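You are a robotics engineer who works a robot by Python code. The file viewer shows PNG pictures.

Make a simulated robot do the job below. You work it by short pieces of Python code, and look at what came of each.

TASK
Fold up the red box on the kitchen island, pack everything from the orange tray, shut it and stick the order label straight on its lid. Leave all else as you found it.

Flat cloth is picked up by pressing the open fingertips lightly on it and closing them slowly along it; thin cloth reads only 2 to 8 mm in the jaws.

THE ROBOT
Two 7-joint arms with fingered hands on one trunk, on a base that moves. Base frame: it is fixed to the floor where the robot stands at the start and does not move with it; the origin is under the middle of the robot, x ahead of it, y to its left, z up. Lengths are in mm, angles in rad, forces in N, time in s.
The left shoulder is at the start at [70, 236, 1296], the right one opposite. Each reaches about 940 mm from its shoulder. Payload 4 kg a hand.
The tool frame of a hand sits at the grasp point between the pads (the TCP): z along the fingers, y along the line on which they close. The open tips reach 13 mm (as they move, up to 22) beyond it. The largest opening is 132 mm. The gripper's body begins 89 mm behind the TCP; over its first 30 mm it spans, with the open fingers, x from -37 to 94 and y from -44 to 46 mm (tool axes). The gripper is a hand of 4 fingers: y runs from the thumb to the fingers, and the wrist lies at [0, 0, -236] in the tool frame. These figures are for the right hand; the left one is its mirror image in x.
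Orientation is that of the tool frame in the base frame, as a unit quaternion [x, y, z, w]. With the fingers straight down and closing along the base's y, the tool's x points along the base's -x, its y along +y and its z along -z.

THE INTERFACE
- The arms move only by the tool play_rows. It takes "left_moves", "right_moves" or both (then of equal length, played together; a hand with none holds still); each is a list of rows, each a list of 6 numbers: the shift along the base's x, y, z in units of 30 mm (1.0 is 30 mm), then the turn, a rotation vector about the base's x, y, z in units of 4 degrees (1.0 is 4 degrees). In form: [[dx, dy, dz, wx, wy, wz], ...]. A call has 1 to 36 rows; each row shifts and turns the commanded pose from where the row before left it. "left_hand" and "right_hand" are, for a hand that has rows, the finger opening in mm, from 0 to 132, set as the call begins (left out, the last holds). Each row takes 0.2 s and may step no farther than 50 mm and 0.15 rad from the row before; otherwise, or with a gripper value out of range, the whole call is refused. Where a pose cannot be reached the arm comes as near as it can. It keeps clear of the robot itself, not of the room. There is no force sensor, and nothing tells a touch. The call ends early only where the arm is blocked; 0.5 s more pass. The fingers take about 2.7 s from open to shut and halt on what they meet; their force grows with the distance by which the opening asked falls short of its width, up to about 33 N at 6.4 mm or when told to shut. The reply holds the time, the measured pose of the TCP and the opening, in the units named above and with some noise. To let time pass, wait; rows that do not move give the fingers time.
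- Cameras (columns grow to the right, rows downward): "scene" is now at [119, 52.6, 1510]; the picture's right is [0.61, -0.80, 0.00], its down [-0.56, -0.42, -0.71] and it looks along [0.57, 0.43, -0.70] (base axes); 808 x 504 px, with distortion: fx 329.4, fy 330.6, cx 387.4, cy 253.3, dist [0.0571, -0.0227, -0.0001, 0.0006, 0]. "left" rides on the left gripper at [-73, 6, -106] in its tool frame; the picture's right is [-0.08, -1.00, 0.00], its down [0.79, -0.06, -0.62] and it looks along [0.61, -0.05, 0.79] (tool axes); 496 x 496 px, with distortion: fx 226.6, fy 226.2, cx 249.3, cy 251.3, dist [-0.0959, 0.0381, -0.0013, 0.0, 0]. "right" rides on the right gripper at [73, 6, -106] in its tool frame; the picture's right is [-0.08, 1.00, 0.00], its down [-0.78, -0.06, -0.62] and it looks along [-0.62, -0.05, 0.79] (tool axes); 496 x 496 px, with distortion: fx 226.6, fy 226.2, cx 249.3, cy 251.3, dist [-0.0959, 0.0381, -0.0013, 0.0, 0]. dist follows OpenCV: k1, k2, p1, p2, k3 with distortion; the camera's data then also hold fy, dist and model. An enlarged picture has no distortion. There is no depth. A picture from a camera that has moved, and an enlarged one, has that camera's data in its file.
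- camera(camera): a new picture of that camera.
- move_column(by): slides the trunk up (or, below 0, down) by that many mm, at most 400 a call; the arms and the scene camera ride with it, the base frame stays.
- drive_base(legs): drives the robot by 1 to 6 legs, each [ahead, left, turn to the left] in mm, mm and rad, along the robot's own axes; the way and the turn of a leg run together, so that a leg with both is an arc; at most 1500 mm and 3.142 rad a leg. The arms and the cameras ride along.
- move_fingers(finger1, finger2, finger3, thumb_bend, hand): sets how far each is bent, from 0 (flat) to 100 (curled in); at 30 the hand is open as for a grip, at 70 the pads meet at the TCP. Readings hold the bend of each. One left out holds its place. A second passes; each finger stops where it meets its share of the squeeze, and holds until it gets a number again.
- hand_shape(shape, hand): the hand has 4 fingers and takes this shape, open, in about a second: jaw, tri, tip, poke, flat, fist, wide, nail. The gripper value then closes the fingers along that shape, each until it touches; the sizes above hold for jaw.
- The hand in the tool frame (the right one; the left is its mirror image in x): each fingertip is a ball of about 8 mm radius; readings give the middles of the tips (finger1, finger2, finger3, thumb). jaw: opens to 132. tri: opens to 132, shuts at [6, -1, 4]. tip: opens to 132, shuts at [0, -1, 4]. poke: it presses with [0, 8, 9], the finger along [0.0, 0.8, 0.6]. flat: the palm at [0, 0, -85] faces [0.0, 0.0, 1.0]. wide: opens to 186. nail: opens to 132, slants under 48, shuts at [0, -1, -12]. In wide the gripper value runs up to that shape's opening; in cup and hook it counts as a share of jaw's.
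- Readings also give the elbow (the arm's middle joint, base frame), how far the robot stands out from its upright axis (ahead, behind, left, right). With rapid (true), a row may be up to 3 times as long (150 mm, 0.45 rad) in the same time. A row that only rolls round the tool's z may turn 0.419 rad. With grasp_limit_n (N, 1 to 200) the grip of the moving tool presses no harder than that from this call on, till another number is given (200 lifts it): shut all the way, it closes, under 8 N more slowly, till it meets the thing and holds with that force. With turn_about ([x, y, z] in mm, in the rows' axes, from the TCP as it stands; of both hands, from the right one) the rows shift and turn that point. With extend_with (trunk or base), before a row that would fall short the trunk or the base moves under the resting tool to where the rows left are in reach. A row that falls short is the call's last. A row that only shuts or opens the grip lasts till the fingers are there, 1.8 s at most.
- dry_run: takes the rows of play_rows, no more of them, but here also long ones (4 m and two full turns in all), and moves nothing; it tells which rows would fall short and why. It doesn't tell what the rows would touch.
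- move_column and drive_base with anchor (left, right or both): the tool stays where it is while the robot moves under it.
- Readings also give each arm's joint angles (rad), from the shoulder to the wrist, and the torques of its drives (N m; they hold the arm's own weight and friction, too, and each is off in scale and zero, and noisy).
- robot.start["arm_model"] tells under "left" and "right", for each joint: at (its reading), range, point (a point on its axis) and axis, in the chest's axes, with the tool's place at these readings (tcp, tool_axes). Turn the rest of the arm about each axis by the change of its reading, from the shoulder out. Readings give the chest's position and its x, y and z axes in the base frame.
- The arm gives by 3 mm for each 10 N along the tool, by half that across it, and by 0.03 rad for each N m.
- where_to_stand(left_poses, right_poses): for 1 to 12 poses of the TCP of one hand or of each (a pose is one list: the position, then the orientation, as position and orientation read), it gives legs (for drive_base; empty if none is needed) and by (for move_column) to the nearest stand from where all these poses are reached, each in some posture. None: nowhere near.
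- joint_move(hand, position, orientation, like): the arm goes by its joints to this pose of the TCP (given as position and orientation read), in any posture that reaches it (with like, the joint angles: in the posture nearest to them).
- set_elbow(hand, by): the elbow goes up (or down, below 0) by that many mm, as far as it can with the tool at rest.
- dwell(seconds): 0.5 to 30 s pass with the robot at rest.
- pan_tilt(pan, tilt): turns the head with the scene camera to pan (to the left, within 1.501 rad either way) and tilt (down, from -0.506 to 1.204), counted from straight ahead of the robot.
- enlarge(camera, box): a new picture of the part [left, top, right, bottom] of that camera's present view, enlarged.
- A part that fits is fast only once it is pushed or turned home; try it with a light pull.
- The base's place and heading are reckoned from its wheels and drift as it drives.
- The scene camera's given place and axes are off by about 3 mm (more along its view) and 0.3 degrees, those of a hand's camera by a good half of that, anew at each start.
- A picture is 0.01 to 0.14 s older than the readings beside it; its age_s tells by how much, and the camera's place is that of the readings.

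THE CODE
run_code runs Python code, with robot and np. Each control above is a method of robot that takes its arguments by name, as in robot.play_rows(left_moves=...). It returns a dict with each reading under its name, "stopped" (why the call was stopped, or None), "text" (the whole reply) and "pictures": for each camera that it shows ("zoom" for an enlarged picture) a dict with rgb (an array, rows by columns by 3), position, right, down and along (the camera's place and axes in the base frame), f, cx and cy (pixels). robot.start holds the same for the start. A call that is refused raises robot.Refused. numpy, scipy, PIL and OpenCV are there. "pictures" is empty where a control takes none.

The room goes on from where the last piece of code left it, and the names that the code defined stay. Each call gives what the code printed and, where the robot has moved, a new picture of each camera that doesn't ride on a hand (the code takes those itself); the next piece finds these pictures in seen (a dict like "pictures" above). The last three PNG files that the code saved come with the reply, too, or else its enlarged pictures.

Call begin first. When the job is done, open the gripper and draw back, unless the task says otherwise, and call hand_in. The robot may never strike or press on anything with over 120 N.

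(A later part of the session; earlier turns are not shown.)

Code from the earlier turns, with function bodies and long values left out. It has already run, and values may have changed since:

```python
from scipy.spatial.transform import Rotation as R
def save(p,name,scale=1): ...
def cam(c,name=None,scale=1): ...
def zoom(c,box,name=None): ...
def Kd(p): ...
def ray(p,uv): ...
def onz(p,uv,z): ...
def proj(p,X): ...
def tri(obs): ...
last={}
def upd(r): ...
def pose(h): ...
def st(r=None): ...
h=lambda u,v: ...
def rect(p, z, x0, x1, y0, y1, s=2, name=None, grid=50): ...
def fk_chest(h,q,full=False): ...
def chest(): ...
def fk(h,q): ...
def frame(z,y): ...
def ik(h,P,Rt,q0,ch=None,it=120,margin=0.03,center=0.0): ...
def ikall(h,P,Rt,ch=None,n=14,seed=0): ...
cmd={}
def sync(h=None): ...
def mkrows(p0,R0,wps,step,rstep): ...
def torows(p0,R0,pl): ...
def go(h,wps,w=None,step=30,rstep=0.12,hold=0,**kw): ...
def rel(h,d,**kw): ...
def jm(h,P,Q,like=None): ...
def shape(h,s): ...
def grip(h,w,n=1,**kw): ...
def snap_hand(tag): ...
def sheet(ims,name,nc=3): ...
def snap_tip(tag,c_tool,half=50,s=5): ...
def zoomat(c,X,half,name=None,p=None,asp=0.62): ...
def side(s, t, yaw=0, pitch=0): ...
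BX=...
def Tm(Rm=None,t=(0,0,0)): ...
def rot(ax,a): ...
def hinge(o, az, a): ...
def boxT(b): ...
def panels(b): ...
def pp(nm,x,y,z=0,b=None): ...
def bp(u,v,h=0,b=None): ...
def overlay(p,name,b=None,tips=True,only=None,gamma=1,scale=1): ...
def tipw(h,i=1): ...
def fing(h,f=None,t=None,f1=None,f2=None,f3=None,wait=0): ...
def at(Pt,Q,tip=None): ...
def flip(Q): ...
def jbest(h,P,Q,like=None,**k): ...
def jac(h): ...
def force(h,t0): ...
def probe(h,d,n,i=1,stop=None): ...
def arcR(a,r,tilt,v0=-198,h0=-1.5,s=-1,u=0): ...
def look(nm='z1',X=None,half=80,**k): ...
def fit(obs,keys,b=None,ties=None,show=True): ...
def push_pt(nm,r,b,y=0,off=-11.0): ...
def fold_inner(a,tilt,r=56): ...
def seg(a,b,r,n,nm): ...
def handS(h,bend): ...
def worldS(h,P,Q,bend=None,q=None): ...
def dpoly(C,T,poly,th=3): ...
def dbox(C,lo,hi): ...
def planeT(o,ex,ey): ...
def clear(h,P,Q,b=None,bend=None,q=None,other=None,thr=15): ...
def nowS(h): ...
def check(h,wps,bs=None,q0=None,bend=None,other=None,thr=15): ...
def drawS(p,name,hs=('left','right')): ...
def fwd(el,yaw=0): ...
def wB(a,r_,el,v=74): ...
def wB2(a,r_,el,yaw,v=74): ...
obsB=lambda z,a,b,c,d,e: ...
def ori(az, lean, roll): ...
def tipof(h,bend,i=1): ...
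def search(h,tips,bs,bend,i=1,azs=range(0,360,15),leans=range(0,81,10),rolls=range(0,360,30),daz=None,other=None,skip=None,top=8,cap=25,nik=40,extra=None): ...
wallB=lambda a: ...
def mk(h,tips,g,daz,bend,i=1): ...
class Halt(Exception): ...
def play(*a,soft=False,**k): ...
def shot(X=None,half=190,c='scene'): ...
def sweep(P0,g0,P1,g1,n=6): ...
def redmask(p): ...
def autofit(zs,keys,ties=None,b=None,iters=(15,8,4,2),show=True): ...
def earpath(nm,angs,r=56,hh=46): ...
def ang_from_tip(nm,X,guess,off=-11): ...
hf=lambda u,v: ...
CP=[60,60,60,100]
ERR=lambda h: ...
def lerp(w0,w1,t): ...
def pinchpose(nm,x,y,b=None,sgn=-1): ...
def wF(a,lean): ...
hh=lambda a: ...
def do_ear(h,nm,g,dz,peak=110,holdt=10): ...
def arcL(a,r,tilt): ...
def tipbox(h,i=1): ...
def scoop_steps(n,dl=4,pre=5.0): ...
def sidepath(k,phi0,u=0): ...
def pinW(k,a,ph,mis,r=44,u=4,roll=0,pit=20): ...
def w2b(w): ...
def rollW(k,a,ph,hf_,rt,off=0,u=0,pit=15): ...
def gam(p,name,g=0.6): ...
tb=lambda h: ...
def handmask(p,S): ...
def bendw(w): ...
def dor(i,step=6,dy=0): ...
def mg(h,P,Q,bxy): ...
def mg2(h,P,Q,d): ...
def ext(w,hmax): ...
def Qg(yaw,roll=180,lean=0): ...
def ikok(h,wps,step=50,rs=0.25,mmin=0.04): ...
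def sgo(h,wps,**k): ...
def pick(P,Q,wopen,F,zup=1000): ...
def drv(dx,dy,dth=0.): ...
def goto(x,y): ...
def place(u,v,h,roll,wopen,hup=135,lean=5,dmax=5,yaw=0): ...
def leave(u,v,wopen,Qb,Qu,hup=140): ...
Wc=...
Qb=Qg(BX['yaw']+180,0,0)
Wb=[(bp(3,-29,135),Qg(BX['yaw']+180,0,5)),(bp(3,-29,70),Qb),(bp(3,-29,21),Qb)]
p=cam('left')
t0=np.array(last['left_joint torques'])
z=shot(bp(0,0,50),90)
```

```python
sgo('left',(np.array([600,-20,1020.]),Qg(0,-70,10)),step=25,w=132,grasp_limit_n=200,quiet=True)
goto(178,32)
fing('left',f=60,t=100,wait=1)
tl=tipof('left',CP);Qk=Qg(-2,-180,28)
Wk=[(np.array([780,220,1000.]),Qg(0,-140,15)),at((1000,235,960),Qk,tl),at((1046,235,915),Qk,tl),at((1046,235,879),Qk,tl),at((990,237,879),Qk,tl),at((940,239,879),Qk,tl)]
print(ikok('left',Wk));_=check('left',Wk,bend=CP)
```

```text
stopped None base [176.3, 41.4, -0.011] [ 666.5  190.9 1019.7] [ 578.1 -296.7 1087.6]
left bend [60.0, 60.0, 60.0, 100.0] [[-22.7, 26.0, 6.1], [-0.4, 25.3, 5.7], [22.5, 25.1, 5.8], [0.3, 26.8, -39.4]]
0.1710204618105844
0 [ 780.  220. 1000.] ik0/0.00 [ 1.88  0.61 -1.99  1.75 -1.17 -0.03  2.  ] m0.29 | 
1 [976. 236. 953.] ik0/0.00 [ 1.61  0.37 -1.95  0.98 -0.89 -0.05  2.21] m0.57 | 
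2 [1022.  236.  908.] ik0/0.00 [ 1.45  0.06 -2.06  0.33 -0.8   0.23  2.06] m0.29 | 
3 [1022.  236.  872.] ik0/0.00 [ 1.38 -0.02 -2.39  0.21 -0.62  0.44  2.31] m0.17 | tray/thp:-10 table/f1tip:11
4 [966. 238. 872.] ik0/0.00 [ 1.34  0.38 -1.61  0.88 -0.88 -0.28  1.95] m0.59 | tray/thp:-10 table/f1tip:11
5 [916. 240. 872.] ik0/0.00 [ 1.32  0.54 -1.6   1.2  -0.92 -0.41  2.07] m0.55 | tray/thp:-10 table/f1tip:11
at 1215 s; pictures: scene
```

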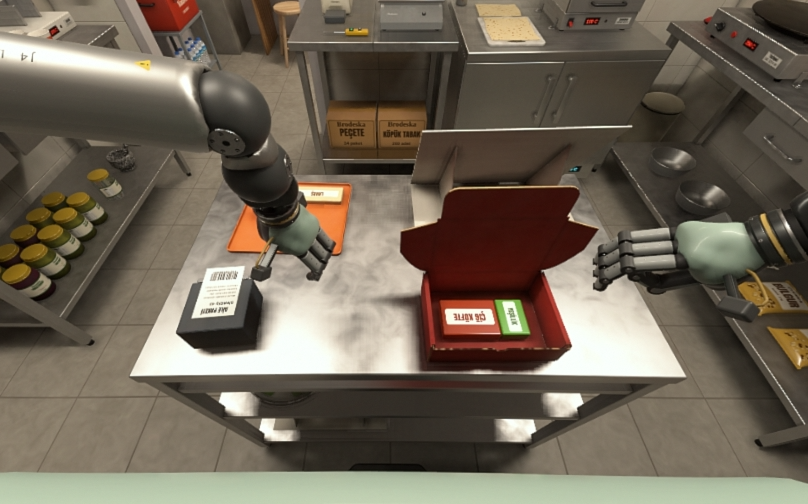

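```python
for l in (16,19,22):
    Qk=Qg(-2,-180,l);w_=at((1045,235,880),Qk,tl);C,r,n=worldS('left',*w_,bend=CP)
    m=np.array([k.startswith('th') for k in n]);i=np.where(m)[0][(C[m,2]-r[m]).argmin()]
    print(l,n[i],C[i].round(),r[i],[mg2('left',w_[0],Qk,(0,0,dz)) for dz in (0,-60,-120,-180)])
```

```text
16 thp [981. 237. 908.] 10.7 [None, None, 0.14, 0.33]
19 thp [980. 237. 904.] 10.7 [None, 0.28, 0.35, 0.4]
22 thp [979. 237. 901.] 10.7 [None, 0.35, 0.46, 0.4]
at 1215 s; pictures: none, as the robot has not moved
```

```python
sgo('left',(np.array([780,220,1000.]),Qg(0,-140,20)),step=25,quiet=True)
r=upd(robot.move_column(by=-90,anchor='both'));sync();print(r['stopped'],last['chest position']);st()
Qk=Qg(-2,-180,20)
Wk=[at((980,235,965),Qg(-2,-180,24),tl),at((1045,235,910),Qg(-2,-180,22),tl),at((1045,235,880),Qk,tl),at((990,237,879),Qk,tl),at((942,239,879),Qk,tl)]
print(ikok('left',Wk))
sgo('left',Wk[:2],step=20)
p=cam('left');gam(p,'z0',0.9)
rect(p,884,900,1100,140,330,s=3,name='z2',grid=20);print(tipw('left',1))
```

```text
None [182.5, 35.8, 1206.7]
t=1222.1 stopped=None
 left p=[781.0, 219.4, 999.6] y=[ 0.72 -0.65  0.26] z=[ 0.34  0.   -0.94] w=32.4 fingers
 right p=[577.5, -295.3, 1087.4] y=[0.28 0.77 0.58] z=[ 0.2   0.54 -0.82] w=32.7 fingers
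Traceback (most recent call last):
  File "code178", line 5, in <module>
    print(ikok('left',Wk))
          ~~~~^^^^^^^^^^^
  File "code164", line 5, in ikok
    if ep>1.5 or er>0.02: raise Halt('ik fails at %d %s %s'%(i,P.round(),q.round(2)))
                          ^^^^^^^^^^^^^^^^^^^^^^^^^^^^^^^^^^^^^^^^^^^^^^^^^^^^^^^^^^^
Halt: ik fails at 6 [1020.  236.  876.] [ 1.64  0.03 -2.54  0.47 -0.69  0.64  2.45]
at 1222 s; pictures: scene
```

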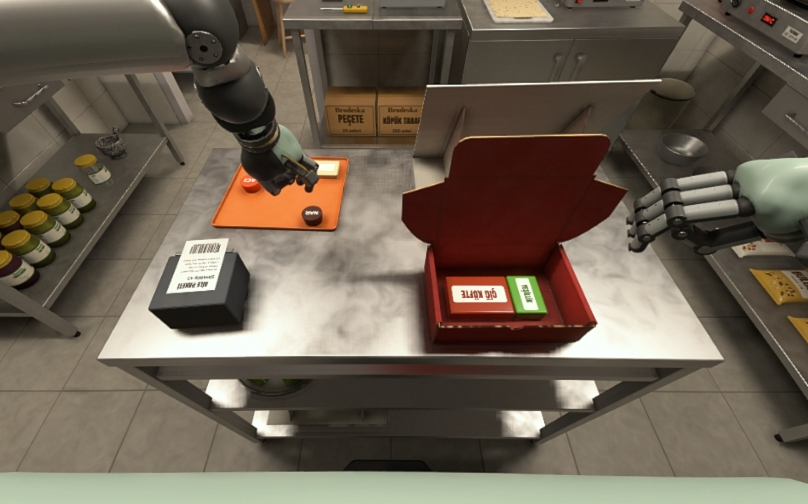

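```python
def dry(h,wps,step=40,rs=0.14):
    pl=mkrows(*cmd[h],wps if isinstance(wps,list) else [wps],step,rs)
    rows=[];P0,Q0=cmd[h]
    for P,Q in pl:
        rows.append([float(a) for a in np.r_[(P-P0)/30,np.degrees((Q*Q0.inv()).as_rotvec())/4]]);P0,Q0=P,Q
    r=robot.dry_run(**{h+'_moves':rows[:36]});print(len(rows),r['text'][:600]);return r
Qk=Qg(-2,-180,22)
Wk=[at((980,235,965),Qg(-2,-180,26),tl),at((1045,235,910),Qg(-2,-180,23),tl),at((1045,235,880),Qk,tl),at((990,237,879),Qg(-2,-180,20),tl),at((942,239,879),Qg(-2,-180,18),tl)]
_=dry('left',Wk)
```

```text
13 every row is in reach
left fingertips at the last pose, as now bent (base frame): [[942.0, 216.0, 878.0], [942.0, 239.0, 879.0], [943.0, 262.0, 878.0], [931.0, 240.0, 919.0]]
at 1222 s; pictures: scene
```

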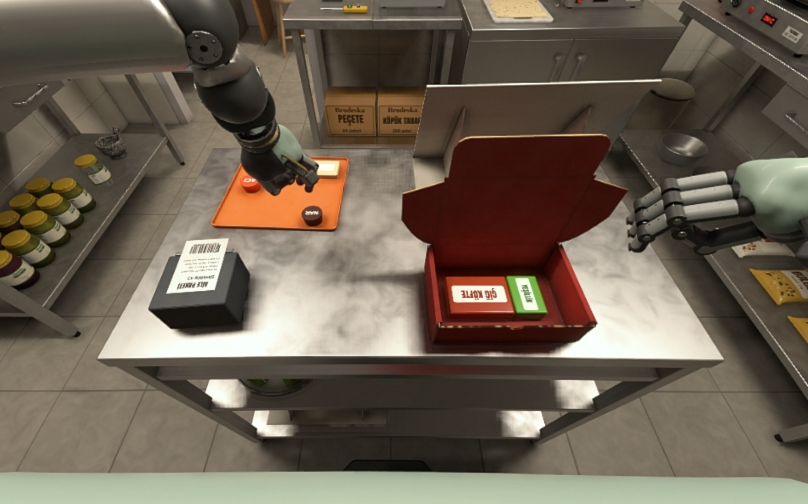

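```python
go('left',Wk[:2],step=20)
p=cam('left');gam(p,'z0',0.9)
rect(p,884,900,1100,140,330,s=3,name='z2',grid=20);print(tipw('left',1))
```

```text
t=1225.8 stopped=None
 left p=[1023.7, 233.3, 904.5] y=[ 0.92 -0.03  0.39] z=[ 0.39 -0.02 -0.92] w=32.4 fingers
 right p=[577.5, -294.9, 1087.3] y=[0.28 0.77 0.58] z=[ 0.2   0.54 -0.82] w=33.0 fingers
   left err [ 3.4 -2.6 -0.5] [-0.2 -0.3  0.2] q [ 1.6  -0.02 -2.37  0.26 -0.88  0.58  2.21]
[1048.634  233.044  909.553]
at 1226 s; pictures: scene, z0.png, z2.png
```

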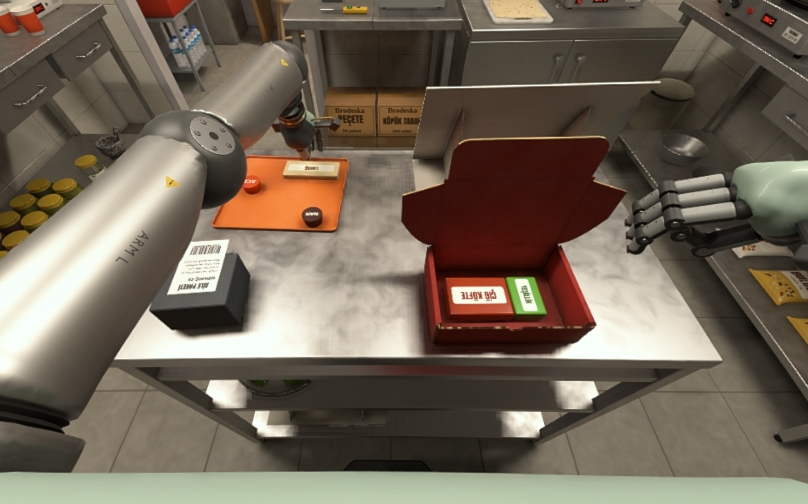

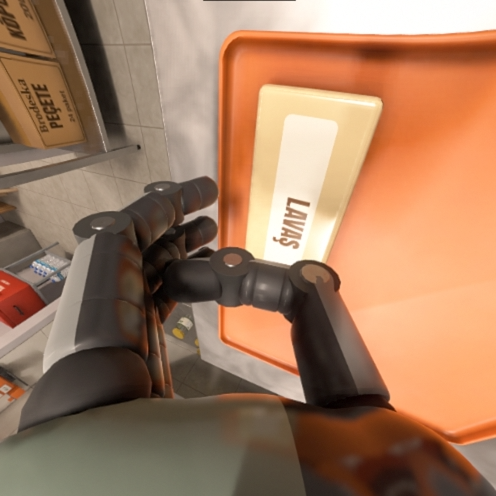

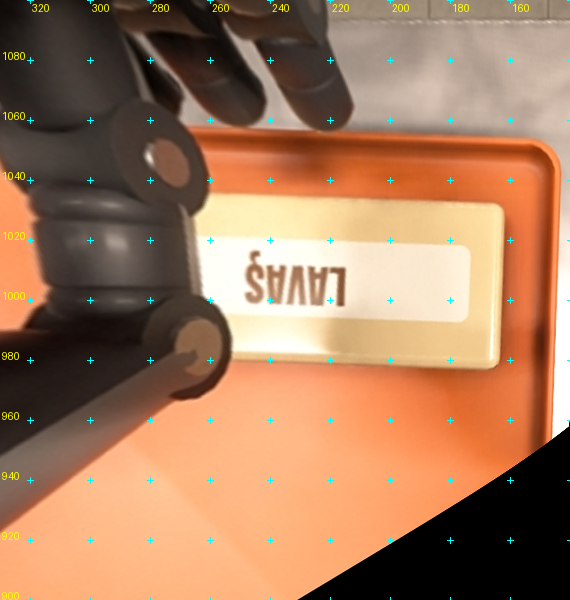

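```python
Wk=[at((1043,233,879.5),Qk,tl),at((1025,233,879),Qk,tl),at((990,236,877),Qg(-2,-180,20),tl),at((942,240,876),Qg(-2,-180,18),tl)]
go('left',Wk[0],step=5,quiet=True);print(tipw('left',1))
go('left',Wk[1:],step=6,quiet=True);print(tipw('left',1))
go('left',[(cmd['left'][0]+[5,0,8],cmd['left'][1]),(cmd['left'][0]+[0,0,70],cmd['left'][1])],step=12,quiet=True)
sync('left')
Qn=Qg(-20,90,4)
Wn=[(np.array([860,215,1000.]),Qg(0,-170,15)),(np.array([840,210,1000.]),Qg(0,-90,15)),(np.array([835,205,1000.]),Qg(0,0,12)),(np.array([834,205,960.]),Qg(-20,90,8))]
_=dry('left',Wn,rs=0.15)
z=zoomat('scene',np.array([900,270,880.]),75);gam(z,'z1',0.9)
```

```text
[1044.643  232.707  880.779]
[942.685 238.779 876.716]
37 every row is in reach
left fingertips at the last pose, as now bent (base frame): [[861.0, 223.0, 960.0], [839.0, 228.0, 957.0], [817.0, 232.0, 953.0], [834.0, 232.0, 998.0]]
at 1235 s; pictures: scene, z1.png
```

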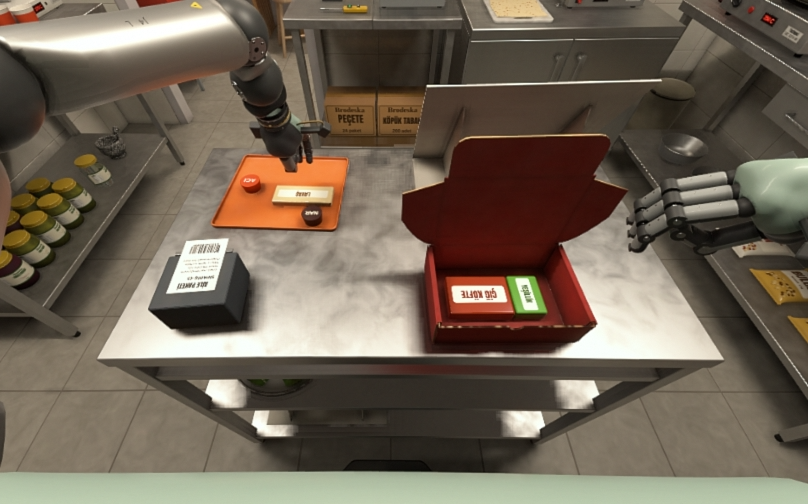

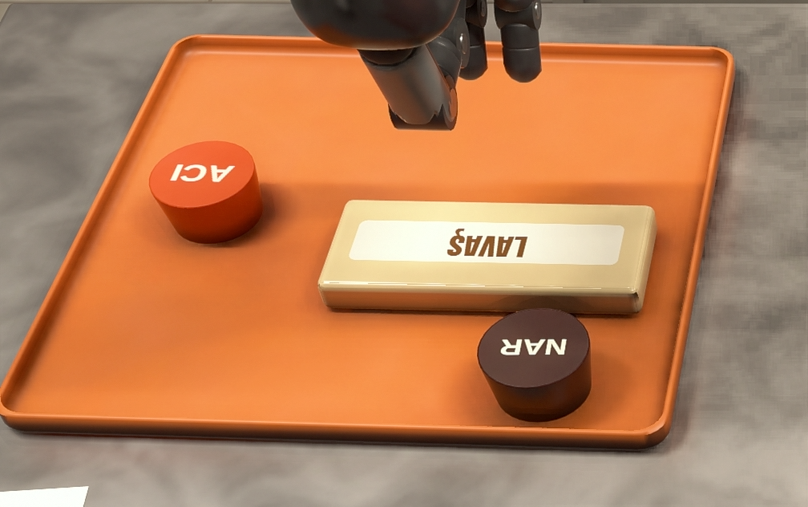

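```python
go('left',(np.array([880,240,985.]),Qg(-2,-180,14)),step=20,w=132,hold=6,quiet=True)
r=upd(robot.move_column(by=90,anchor='both'));sync();print(r['stopped'],last['chest position'],last['left_shape'])
Qp=Qg(-1,-180,3)
Wp=[(np.array([904,240,925.]),Qp)]
_=dry('left',Wp+[(np.array([904,240,879.]),Qp)])
go('left',Wp,w=68,step=12,hold=5)
p=cam('left');gam(p,'z0',0.9)
rect(p,884,820,1000,140,330,s=3,name='z2',grid=20)
```

```text
None [183.3, 35.8, 1295.1] jaw
4 every row is in reach
left fingertips at the last pose, as now bent (base frame): [[979.0, 215.0, 878.0], [978.0, 238.0, 878.0], [979.0, 261.0, 878.0], [829.0, 240.0, 872.0]]
t=1243.1 stopped=None
 left p=[906.0, 241.0, 927.1] y=[ 1.   -0.02  0.06] z=[ 0.06 -0.   -1.  ] w=67.1 jaw
 right p=[577.8, -295.8, 1087.4] y=[0.28 0.77 0.58] z=[ 0.2   0.54 -0.82] w=32.6 fingers
   left err [2.  1.  2.1] [-0.1 -0.2  0.1] q [ 1.61  0.11 -2.18  0.55 -1.2   0.5   2.1 ]
at 1243 s; pictures: scene, z0.png, z2.png
```

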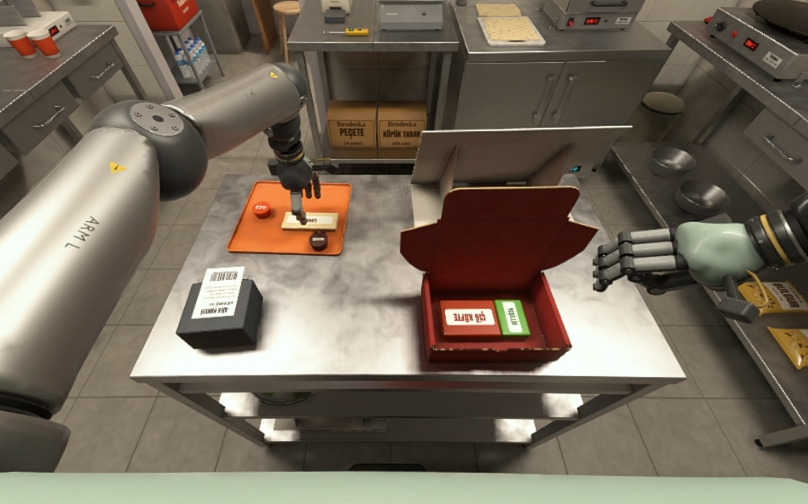

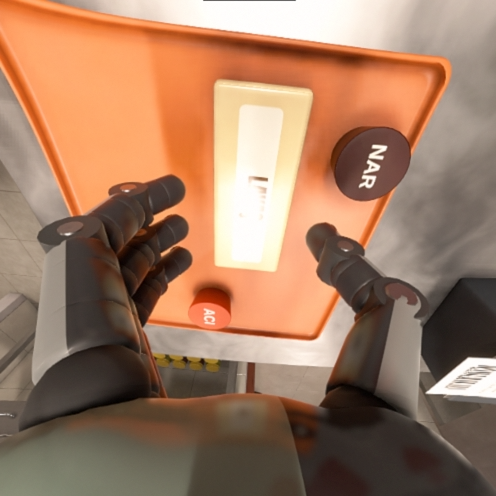

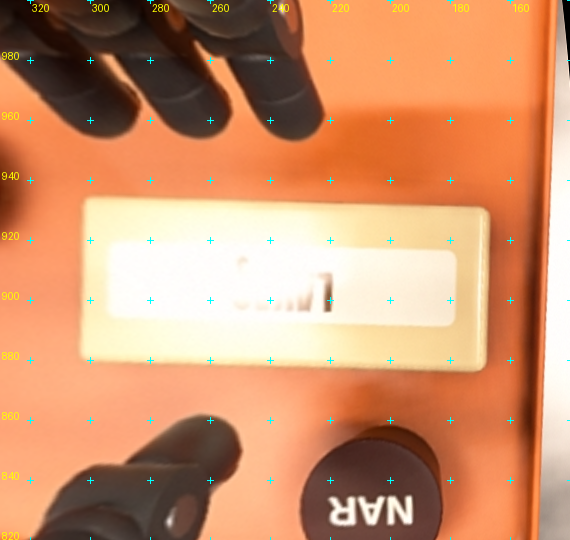

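```python
sync('left')
pick((905.2,242,881),Qg(-1.3,-180,2),66,10,zup=935)
pL=cam('left');gam(pL,'z1',0.9)
Wc=[(np.array([880,240,980.]),Qg(0,-175,7)),(np.array([780,205,1000.]),Qg(0,-135,8)),(np.array([635,120,1000.]),Qg(0,-90,8))]
sgo('left',Wc,step=20,rstep=0.1,quiet=True)
goto(110,-185)
z=shot(bp(0,0,90),150);autofit(z,['x','y','yaw']);overlay(z,'z0',gamma=0.8);BX['y']+=1.5
print(last['left_fingertips'])
```

```text
down err [-0.9 -2.3 -0.5] [ 0.9 -0.5 -0.7]
w 53.6 [[-22.6, 35.0, 5.3], [-0.6, 34.2, 5.6], [23.2, 35.1, 5.7], [0.2, -36.3, 3.6]] [-0.8 -2.2 -0.6]
w 53.6 [[-22.6, 35.0, 5.3], [-0.6, 34.2, 5.6], [23.2, 35.1, 5.7], [0.2, -36.3, 3.6]]
stopped None base [112.7, -191.7, 0.004] [ 568.7 -105.  1001.6] [ 517.2 -519.4 1087.2]
{'x': 622.4, 'y': -168.4, 'yaw': -179.6} n 115 med 0.6 inl 0.87
[[-22.6, 35.0, 5.3], [-0.6, 34.2, 5.6], [23.2, 35.1, 5.7], [0.2, -36.3, 3.6]]
at 1257 s; pictures: scene, z1.png, z0.png
```

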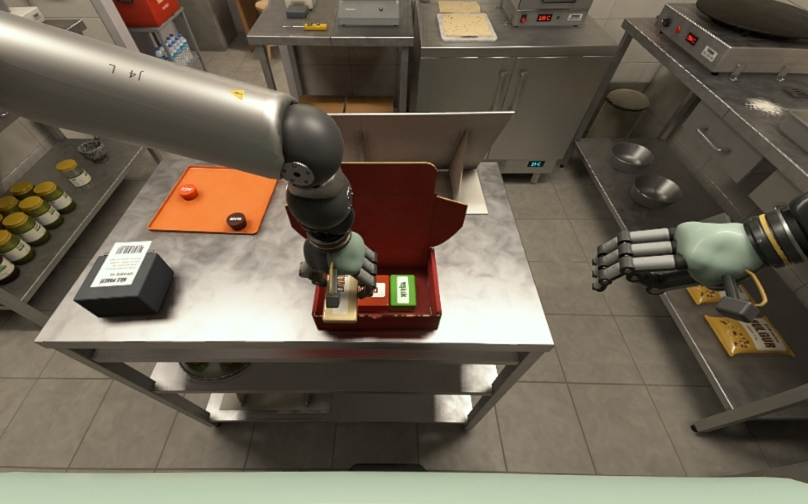

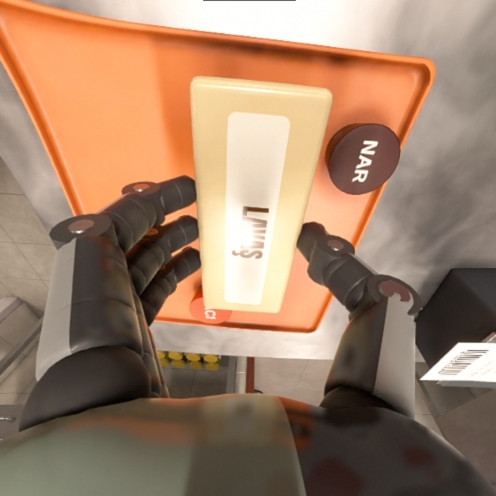

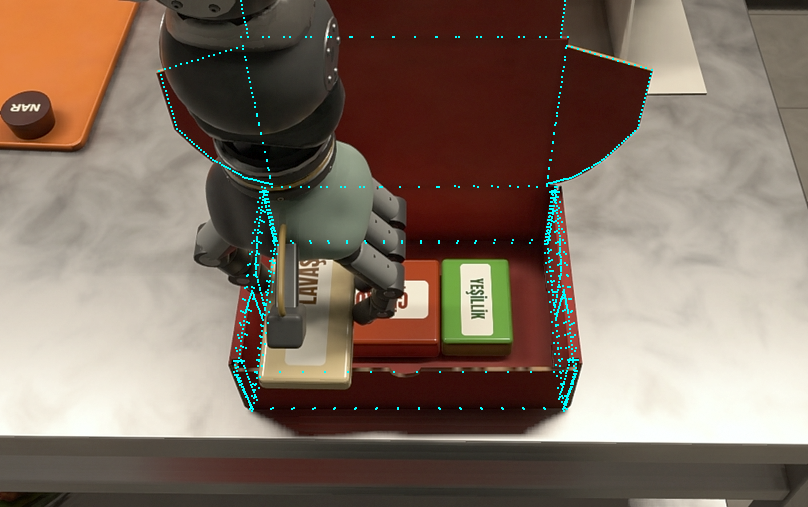

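```python
Qb=Qg(BX['yaw']+180,-90,0)*R.from_euler('x',0,degrees=True);Qu=Qg(BX['yaw']+180,-90,4)
Wb=[(bp(-4,48,135),Qu),(bp(-8,48,100),Qb),(bp(-10,48,62),Qb),(bp(-10,48,44),Qb)]
_=check('left',Wb,bend=bendw(62),thr=20,other=nowS('right'))
sgo('left',Wb[0],step=20,quiet=True);sync('left')
sgo('left',Wb[1:3],step=8)
p=cam('left');gam(p,'z1',0.7)
z=shot(bp(0,0,50),90);gam(z,'z0',0.8)
```

```text
0 [ 627. -215.  998.] ik0/0.00 [ 1.9   0.08 -1.95  1.63 -1.19  0.23  1.55] m0.27 | 
1 [ 631. -215.  963.] ik0/0.00 [ 1.83  0.05 -2.    1.53 -1.17  0.27  1.48] m0.30 | lid/plate:17 tuck/plate:17
2 [ 633. -215.  925.] ik0/0.00 [ 1.76  0.03 -2.04  1.49 -1.12  0.23  1.46] m0.34 | L2/f2m:8 L1/f2m:9 lid/plate:13 eBL/f3m:14 L/f2m:14 eFL/f1m:17 tuck/plate:17
3 [ 633. -215.  907.] ik0/0.00 [ 1.73  0.02 -2.06  1.47 -1.1   0.2   1.46] m0.36 | L2/f3m:5 L1/f3m:6 eBL/f3m:12 L/f3m:12 eFL/f1m:12 lid/plate:12
t=1261.1 stopped=None
 left p=[632.6, -214.6, 925.7] y=[ 0.01 -1.    0.  ] z=[-0.01 -0.   -1.  ] w=53.4 jaw
 right p=[517.6, -519.0, 1087.4] y=[0.27 0.77 0.58] z=[ 0.19  0.54 -0.82] w=32.6 fingers
   left err [-0.1  0.2  0.4] [-0.2  0.6  0.1] q [ 1.76  0.04 -2.02  1.49 -1.14  0.22  1.46]
at 1261 s; pictures: scene, z1.png, z0.png
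```

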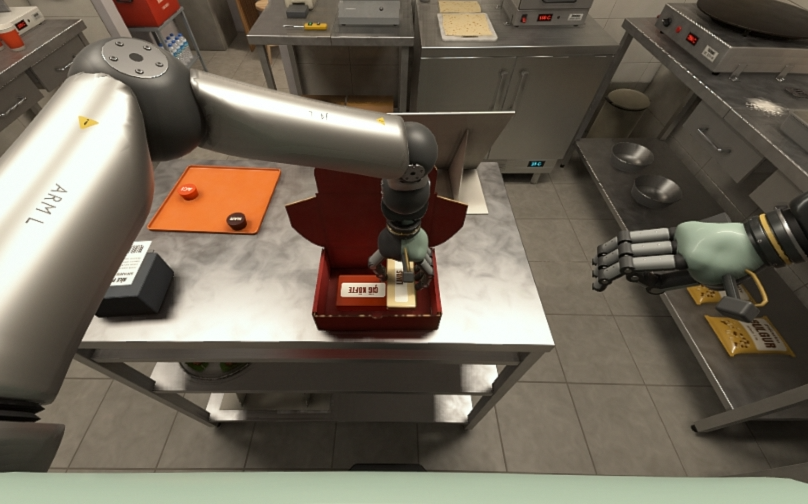

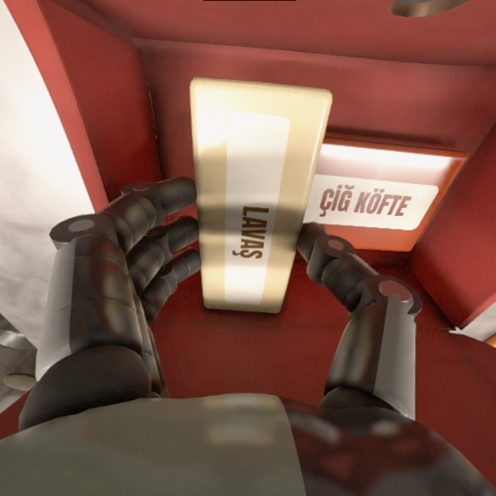

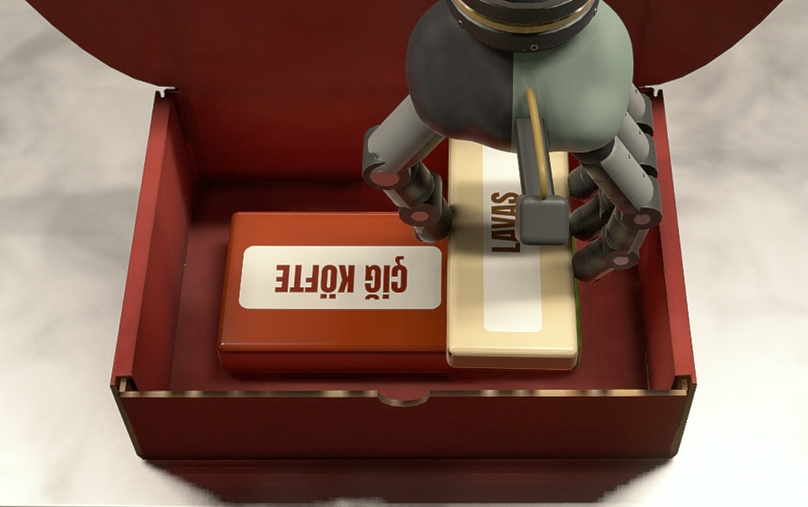

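```python
go('left',(bp(-12,48,52),Qb),step=4,quiet=True)
t0=np.array(last['left_joint torques'])
for h_ in (49,47,45,43,41,39):
    go('left',(bp(-12,48,h_),Qb),step=3,quiet=True);F=force('left',t0);print(h_,(pose('left')[0]-cmd['left'][0]).round(1),F.round(1))
    if F[2]>3.5:break
leave(-12,48,62,Qb,Qu)
sgo('left',(np.array([590,-30,1010.]),Qg(0,-20,8)),step=25,quiet=True)
z=shot(bp(0,0,50),90);gam(z,'z0',0.8)
goto(172,32)
Qn=Qg(-20,90,2)
Wn=[(np.array([760,195,1000.]),Qg(0,30,10)),(np.array([834,206,960.]),Qg(-20,90,6)),(np.array([834,206,925.]),Qn)]
sgo('left',Wn,w=58,step=25)
p=cam('left');gam(p,'z1',0.9)
rect(p,891,770,900,140,270,s=4,name='z2',grid=20)
```

```text
49 [ 1.  -0.1  0.3] [ 0.9 -0.3 -0.9]
47 [0.6 0.4 0.3] [ 1.2 -0.7 -0.4]
45 [0.6 2.5 0.2] [ 1.2 -0.1  0.3]
43 [0.2 1.  0.2] [ 1.7 -0.4 -1.1]
41 [-0.4  0.7  0.5] [ 2.4 -0.1 -2.2]
39 [-0.1 -0.5  0.9] [0.6 0.5 2. ]
w 61.1
stopped None base [172.7, 41.6, 0.007] [ 647.9  199.4 1011.7] [ 574.7 -290.8 1088.1]
low margin 0.03
t=1280.1 stopped=None
 left p=[833.8, 204.3, 923.3] y=[ 0.34  0.94 -0.  ] z=[ 0.03 -0.01 -1.  ] w=57.8 jaw
 right p=[574.2, -292.1, 1088.9] y=[0.27 0.77 0.58] z=[ 0.19  0.54 -0.82] w=32.3 fingers
   left err [-0.2 -1.7 -1.7] [-0.1 -0.1 -0.2] q [ 1.77  0.24 -2.27  1.14 -1.01  0.42 -2.53]
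at 1280 s; pictures: scene, z0.png, z1.png, z2.png
```

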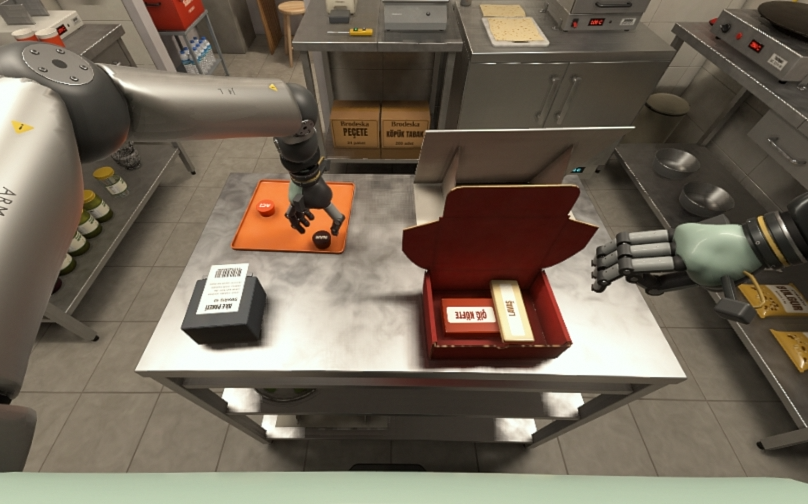

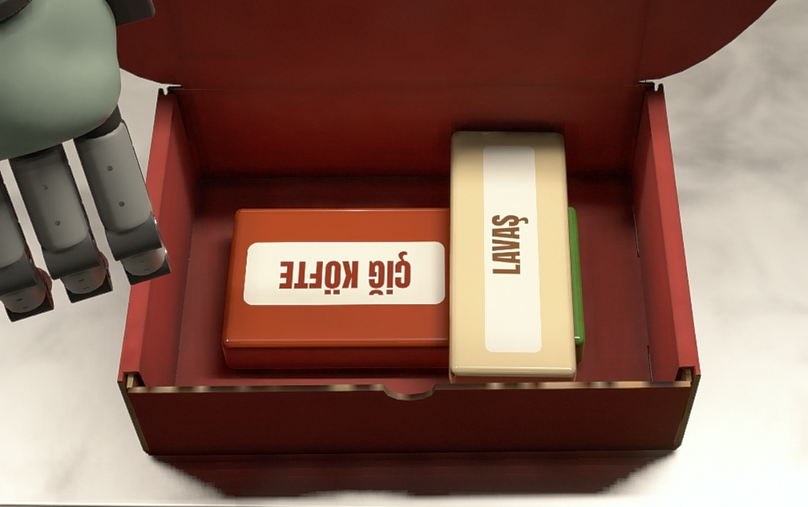

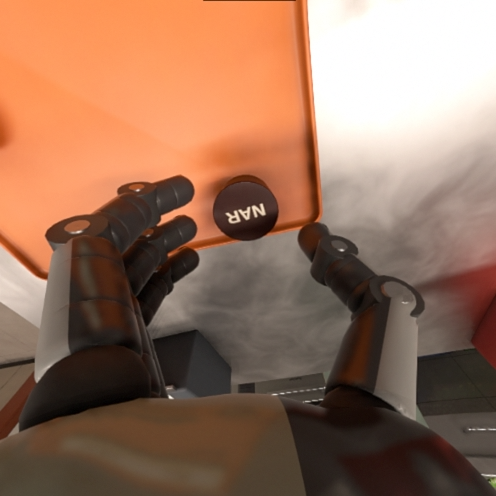

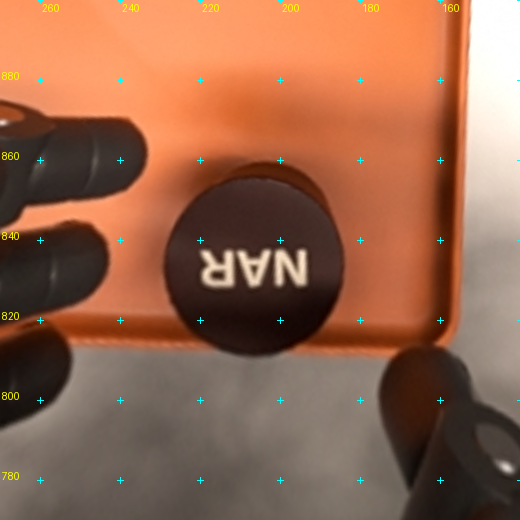

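```python
sync('left')
pick((833.5,206,887),Qg(-20,90,1),55,8,zup=940)
p=cam('left');gam(p,'z1',0.9)
z=zoomat('scene',np.array([834,206,920.]),45);gam(z,'z0',0.9)
```

```text
down err [0.7 1.2 1.2] [ 0.2 -0.3  1. ]
w 33.7 [[-23.0, 9.3, 5.3], [0.2, 29.7, 4.7], [23.3, 20.8, 5.7], [-0.1, -31.9, 4.7]] [1.  1.4 0.9]
w 31.5 [[-23.5, 7.3, 5.0], [-0.3, 26.7, 5.4], [23.0, 21.8, 3.3], [0.3, -31.5, 4.6]]
at 1287 s; pictures: scene, z1.png, z0.png
```

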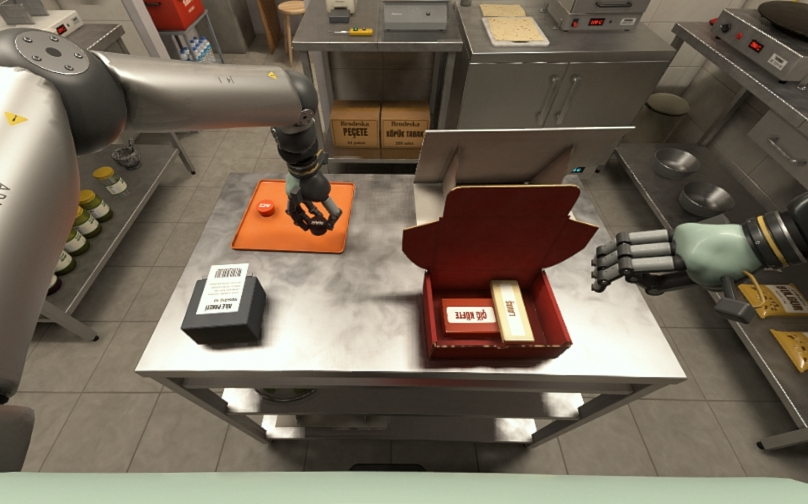

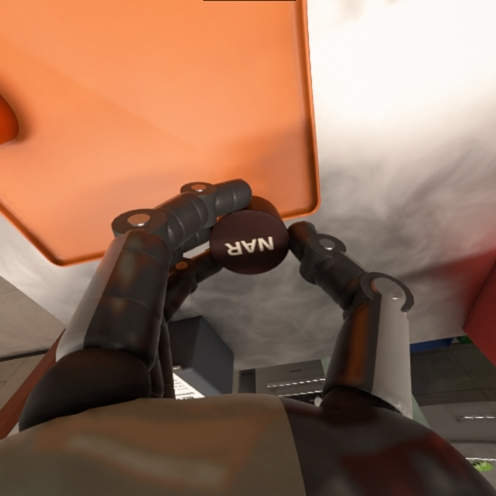

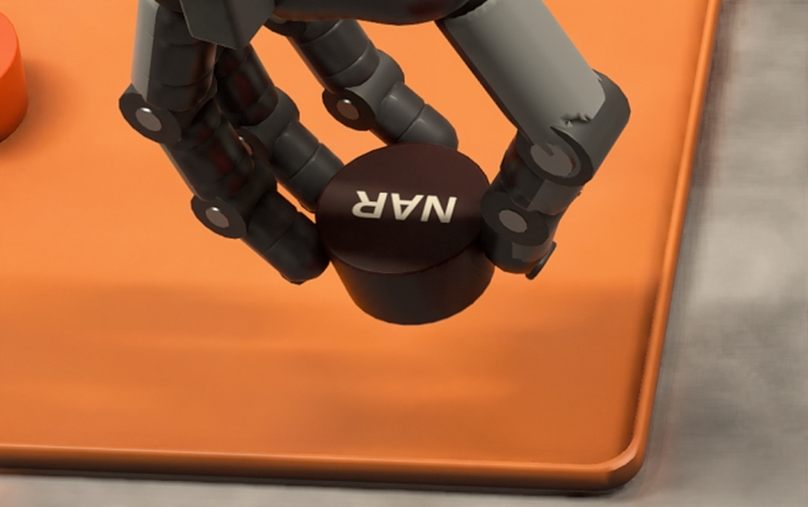

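```python
Wc=[(np.array([820,200,990.]),Qg(-10,80,5)),(np.array([730,160,1000.]),Qg(0,40,6)),(np.array([640,120,1000.]),Qg(0,0,6))]
sgo('left',Wc,step=20,rstep=0.1,quiet=True)
goto(110,-170)
z=shot(bp(0,0,90),150);autofit(z,['x','y','yaw']);BX['y']+=1.5
Qb=Qg(BX['yaw']+180,0,0);Qu=Qg(BX['yaw']+180,0,4)
Wb=[(bp(-2,-70,135),Qu),(bp(-6,-70,100),Qb),(bp(-7,-70,62),Qb),(bp(-7,-70,48),Qb)]
_=check('left',Wb,bend=bendw(56),thr=20,other=nowS('right'))
sgo('left',Wb[0],step=20,quiet=True);sync('left')
sgo('left',Wb[1:3],step=8)
p=cam('left');gam(p,'z1',0.7)
z=shot(bp(0,0,50),90);gam(z,'z0',0.8)
```

```text
low margin 0.08
stopped None base [105.7, -174.3, 0.013] [ 574.4  -89.5 1000. ] [ 510.1 -503.5 1088.2]
{'x': 623.7, 'y': -168.1, 'yaw': -179.1} n 110 med 0.68 inl 0.86
0 [625. -97. 998.] ik0/0.00 [ 1.9   0.36 -1.96  1.8  -1.22  0.17 -0.14] m0.24 | lid/thp:18
1 [629. -96. 963.] ik0/0.00 [ 1.83  0.32 -2.    1.7  -1.2   0.2  -0.21] m0.27 | lid/thp:8
2 [630. -96. 925.] ik0/0.00 [ 1.76  0.31 -2.03  1.66 -1.15  0.15 -0.23] m0.32 | lid/thp:6 R2/f1m:11 R1/f1m:12 eFR/f1m:17 R/f1m:18 B/thm:20
3 [630. -96. 911.] ik0/0.00 [ 1.74  0.3  -2.05  1.64 -1.13  0.13 -0.23] m0.33 | lid/thp:5 R2/f1m:11 R1/f1m:12 B/thm:14 eFR/f1m:16 R/f1m:18
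t=1297.0 stopped=None
 left p=[630.7, -97.7, 925.8] y=[-1.   -0.02 -0.  ] z=[ 0.  0. -1.] w=31.4 jaw
 right p=[514.3, -502.8, 1088.0] y=[0.26 0.77 0.58] z=[ 0.19  0.55 -0.82] w=32.5 fingers
   left err [ 1.2 -1.2  0.5] [ 0.2 -0.2  0.1] q [ 1.77  0.3  -2.04  1.67 -1.15  0.14 -0.21]
at 1297 s; pictures: scene, z1.png, z0.png
```

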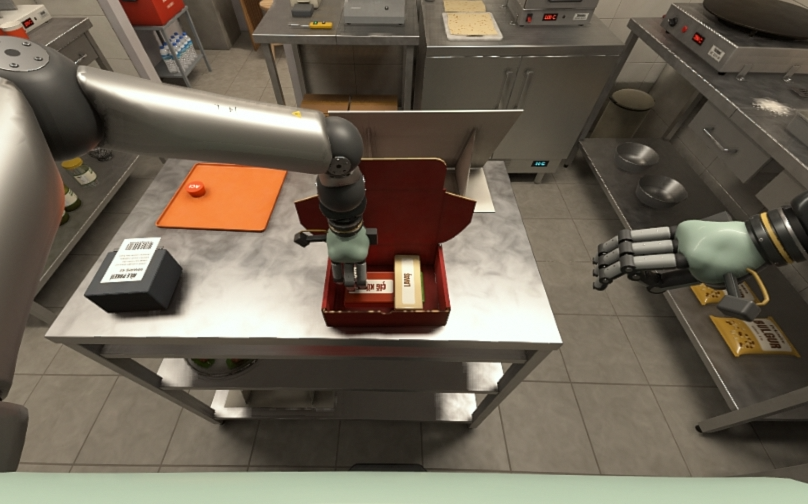

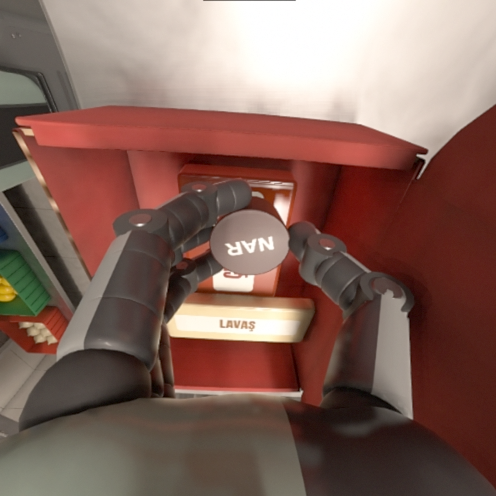

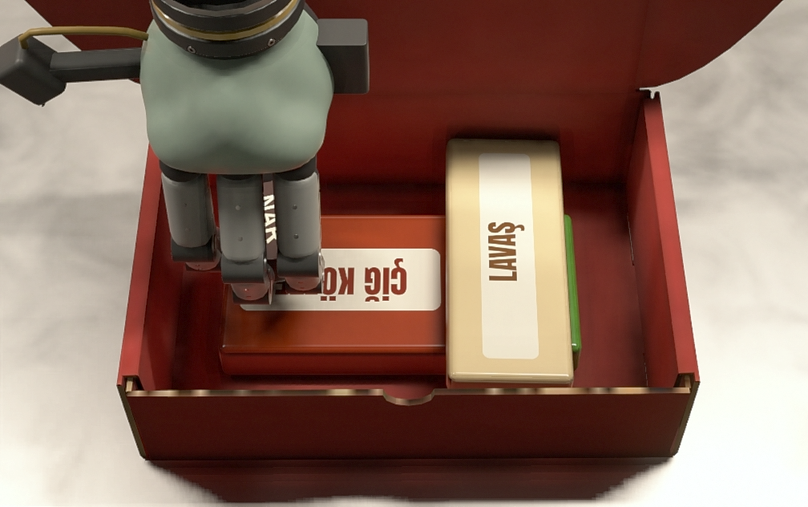

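```python
def setdown(u,v,h0,h1,Qb,thr=2.5):
    go('left',(bp(u,v,h0),Qb),step=4,quiet=True);upd(robot.dwell(seconds=0.5))
    t0=np.array(last['left_joint torques']);e0=(pose('left')[0]-cmd['left'][0])[2]
    for h_ in np.arange(h0-2,h1-.1,-2):
        go('left',(bp(u,v,h_),Qb),step=3,quiet=True);F=force('left',t0);e=(pose('left')[0]-cmd['left'][0]);print(h_,e.round(1),F.round(1),last['left_fingertips'][1])
        if F[2]>thr:break
setdown(-6,-69,56,42,Qb)
p=cam('left');gam(p,'z1',0.7)
```

```text
54.0 [ 1.7  0.5 -1.6] [0.  0.5 0.6] [-0.3, 26.7, 5.4]
52.0 [ 0.5 -1.4  0.1] [0.5 0.1 0.8] [-0.3, 26.7, 5.4]
50.0 [ 0.9  0.7 -0.2] [0.2 1.2 0.8] [-0.3, 26.7, 5.4]
48.0 [ 0.6 -0.4 -1. ] [0.7 0.4 0.5] [-0.3, 26.7, 5.4]
46.0 [ 0.3  1.2 -0.1] [-1.   1.   5.7] [0.0, 27.8, 4.2]
at 1301 s; pictures: scene, z1.png
```

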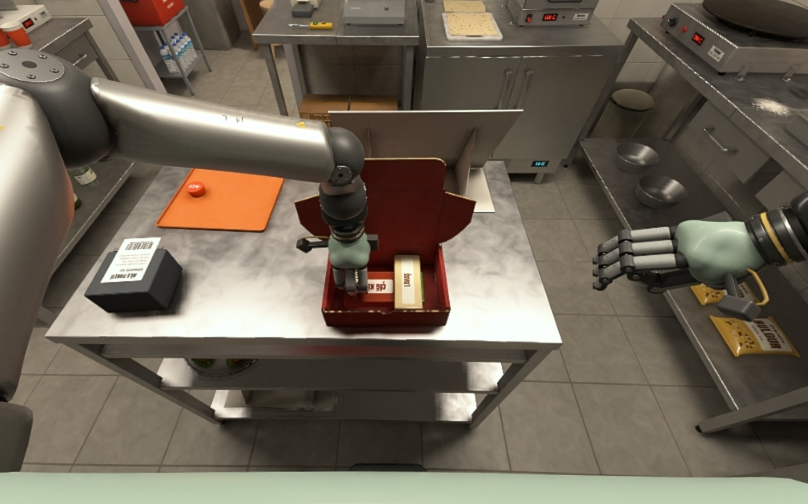

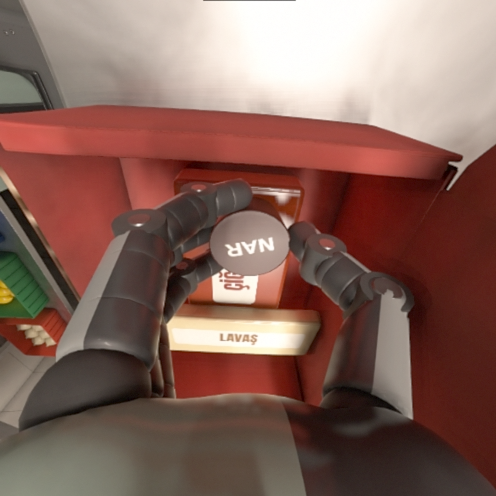

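```python
leave(-6,-69,58,Qb,Qu)
sgo('left',(np.array([590,-10,1010.]),Qg(0,-60,8)),step=25,quiet=True)
z=shot(bp(0,0,50),90);gam(z,'z0',0.8)
goto(176,70)
Qa=Qg(0,-90,9)
Wn=[(np.array([800,300,1000.]),Qg(0,-90,12)),(np.array([925,365,960.]),Qg(0,-90,12)),(np.array([941,370,925.]),Qa)]
r=dry('left',Wn+[(np.array([941,370,885.]),Qa)]);assert 'every row' in r['text']
go('left',Wn,w=60,step=25)
p=cam('left');gam(p,'z1',0.9)
rect(p,891,880,1010,305,435,s=4,name='z2',grid=20)
```

```text
w 58.0
stopped None base [179.8, 67.3, 0.004] [ 665.2  226.2 1010. ] [ 580.2 -264.4 1088.3]
10 every row is in reach
left fingertips at the last pose, as now bent (base frame): [[918.0, 333.0, 875.0], [941.0, 332.0, 879.0], [963.0, 333.0, 883.0], [940.0, 409.0, 880.0]]
t=1314.5 stopped=None
 left p=[940.3, 370.6, 923.6] y=[ 0. -1. -0.] z=[ 0.16  0.   -0.99] w=59.6 jaw
 right p=[579.9, -264.8, 1088.2] y=[0.27 0.77 0.58] z=[ 0.19  0.54 -0.82] w=32.7 fingers
   left err [-0.7  0.6 -1.4] [ 0.1 -0.1  0.1] q [ 1.58  0.18 -2.32  0.42 -1.03  0.61  0.47]
at 1315 s; pictures: scene, z0.png, z1.png, z2.png
```

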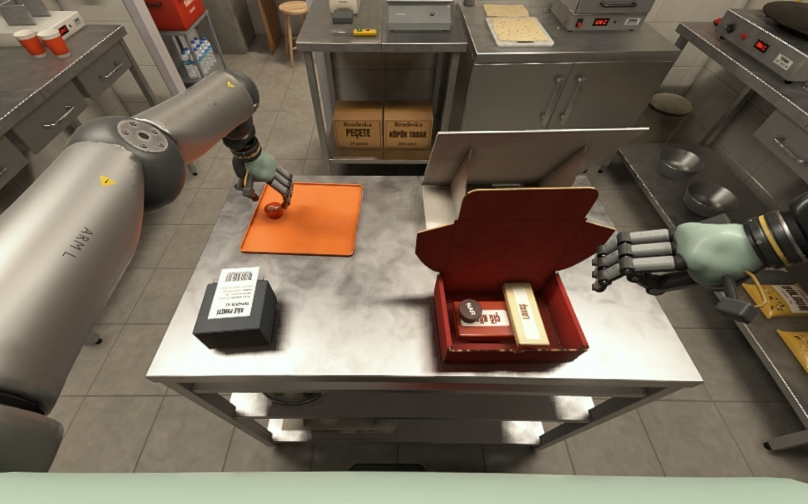

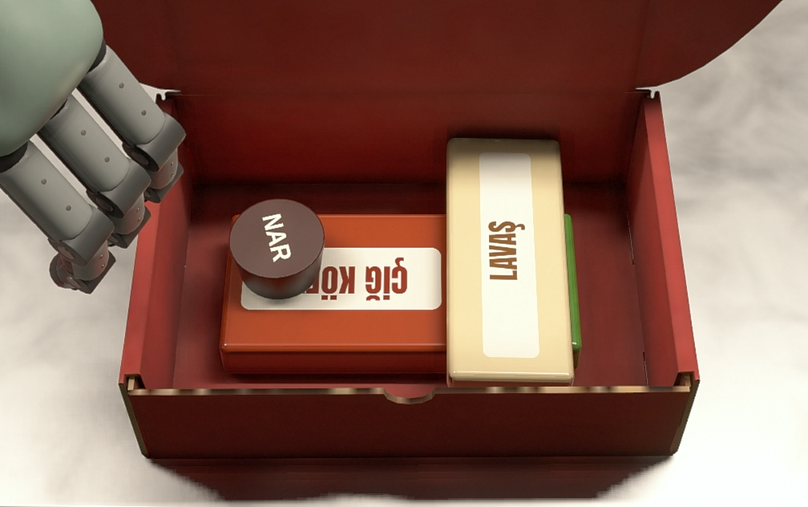

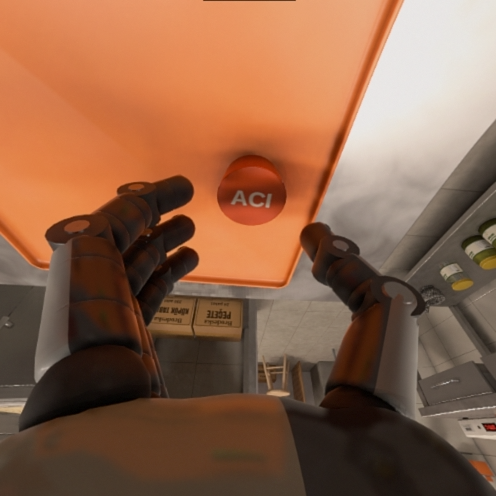

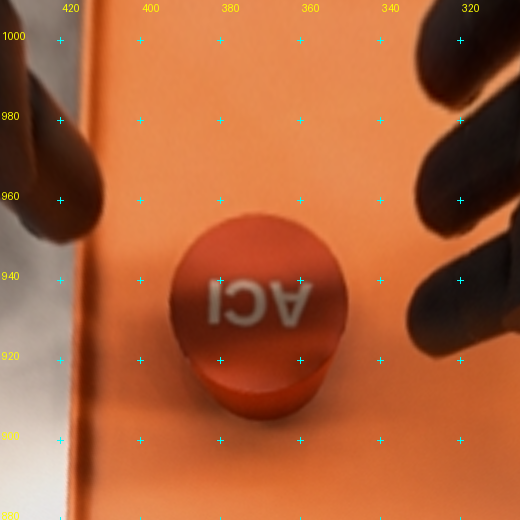

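```python
sync('left')
P=np.array([938,370.5,885.5])
go('left',(P+[0,0,30],Qa),w=56,step=10,hold=2,quiet=True);go('left',(P,Qa),step=6,quiet=True);print(pose('left')[0]-P)
grip('left',0,n=5,grasp_limit_n=8,quiet=True);print(last['left_fingertips'])
go('left',[(P+[0,0,25],Qa),(P+[-15,0,70],Qa)],step=7,quiet=True);print(last['left_fingertips'])
p=cam('left');gam(p,'z1',0.9)
z=zoomat('scene',P+[0,0,40],45);gam(z,'z0',0.9)
```

```text
[-1.9 -1.3  0.7]
[[-23.0, 16.3, 5.0], [0.6, 28.2, 5.1], [23.0, 18.4, 5.0], [0.5, -31.1, 2.6]]
[[-22.9, 14.7, 5.6], [0.6, 28.2, 5.1], [22.4, 17.6, 5.8], [0.4, -30.0, 4.2]]
at 1323 s; pictures: scene, z1.png, z0.png
```

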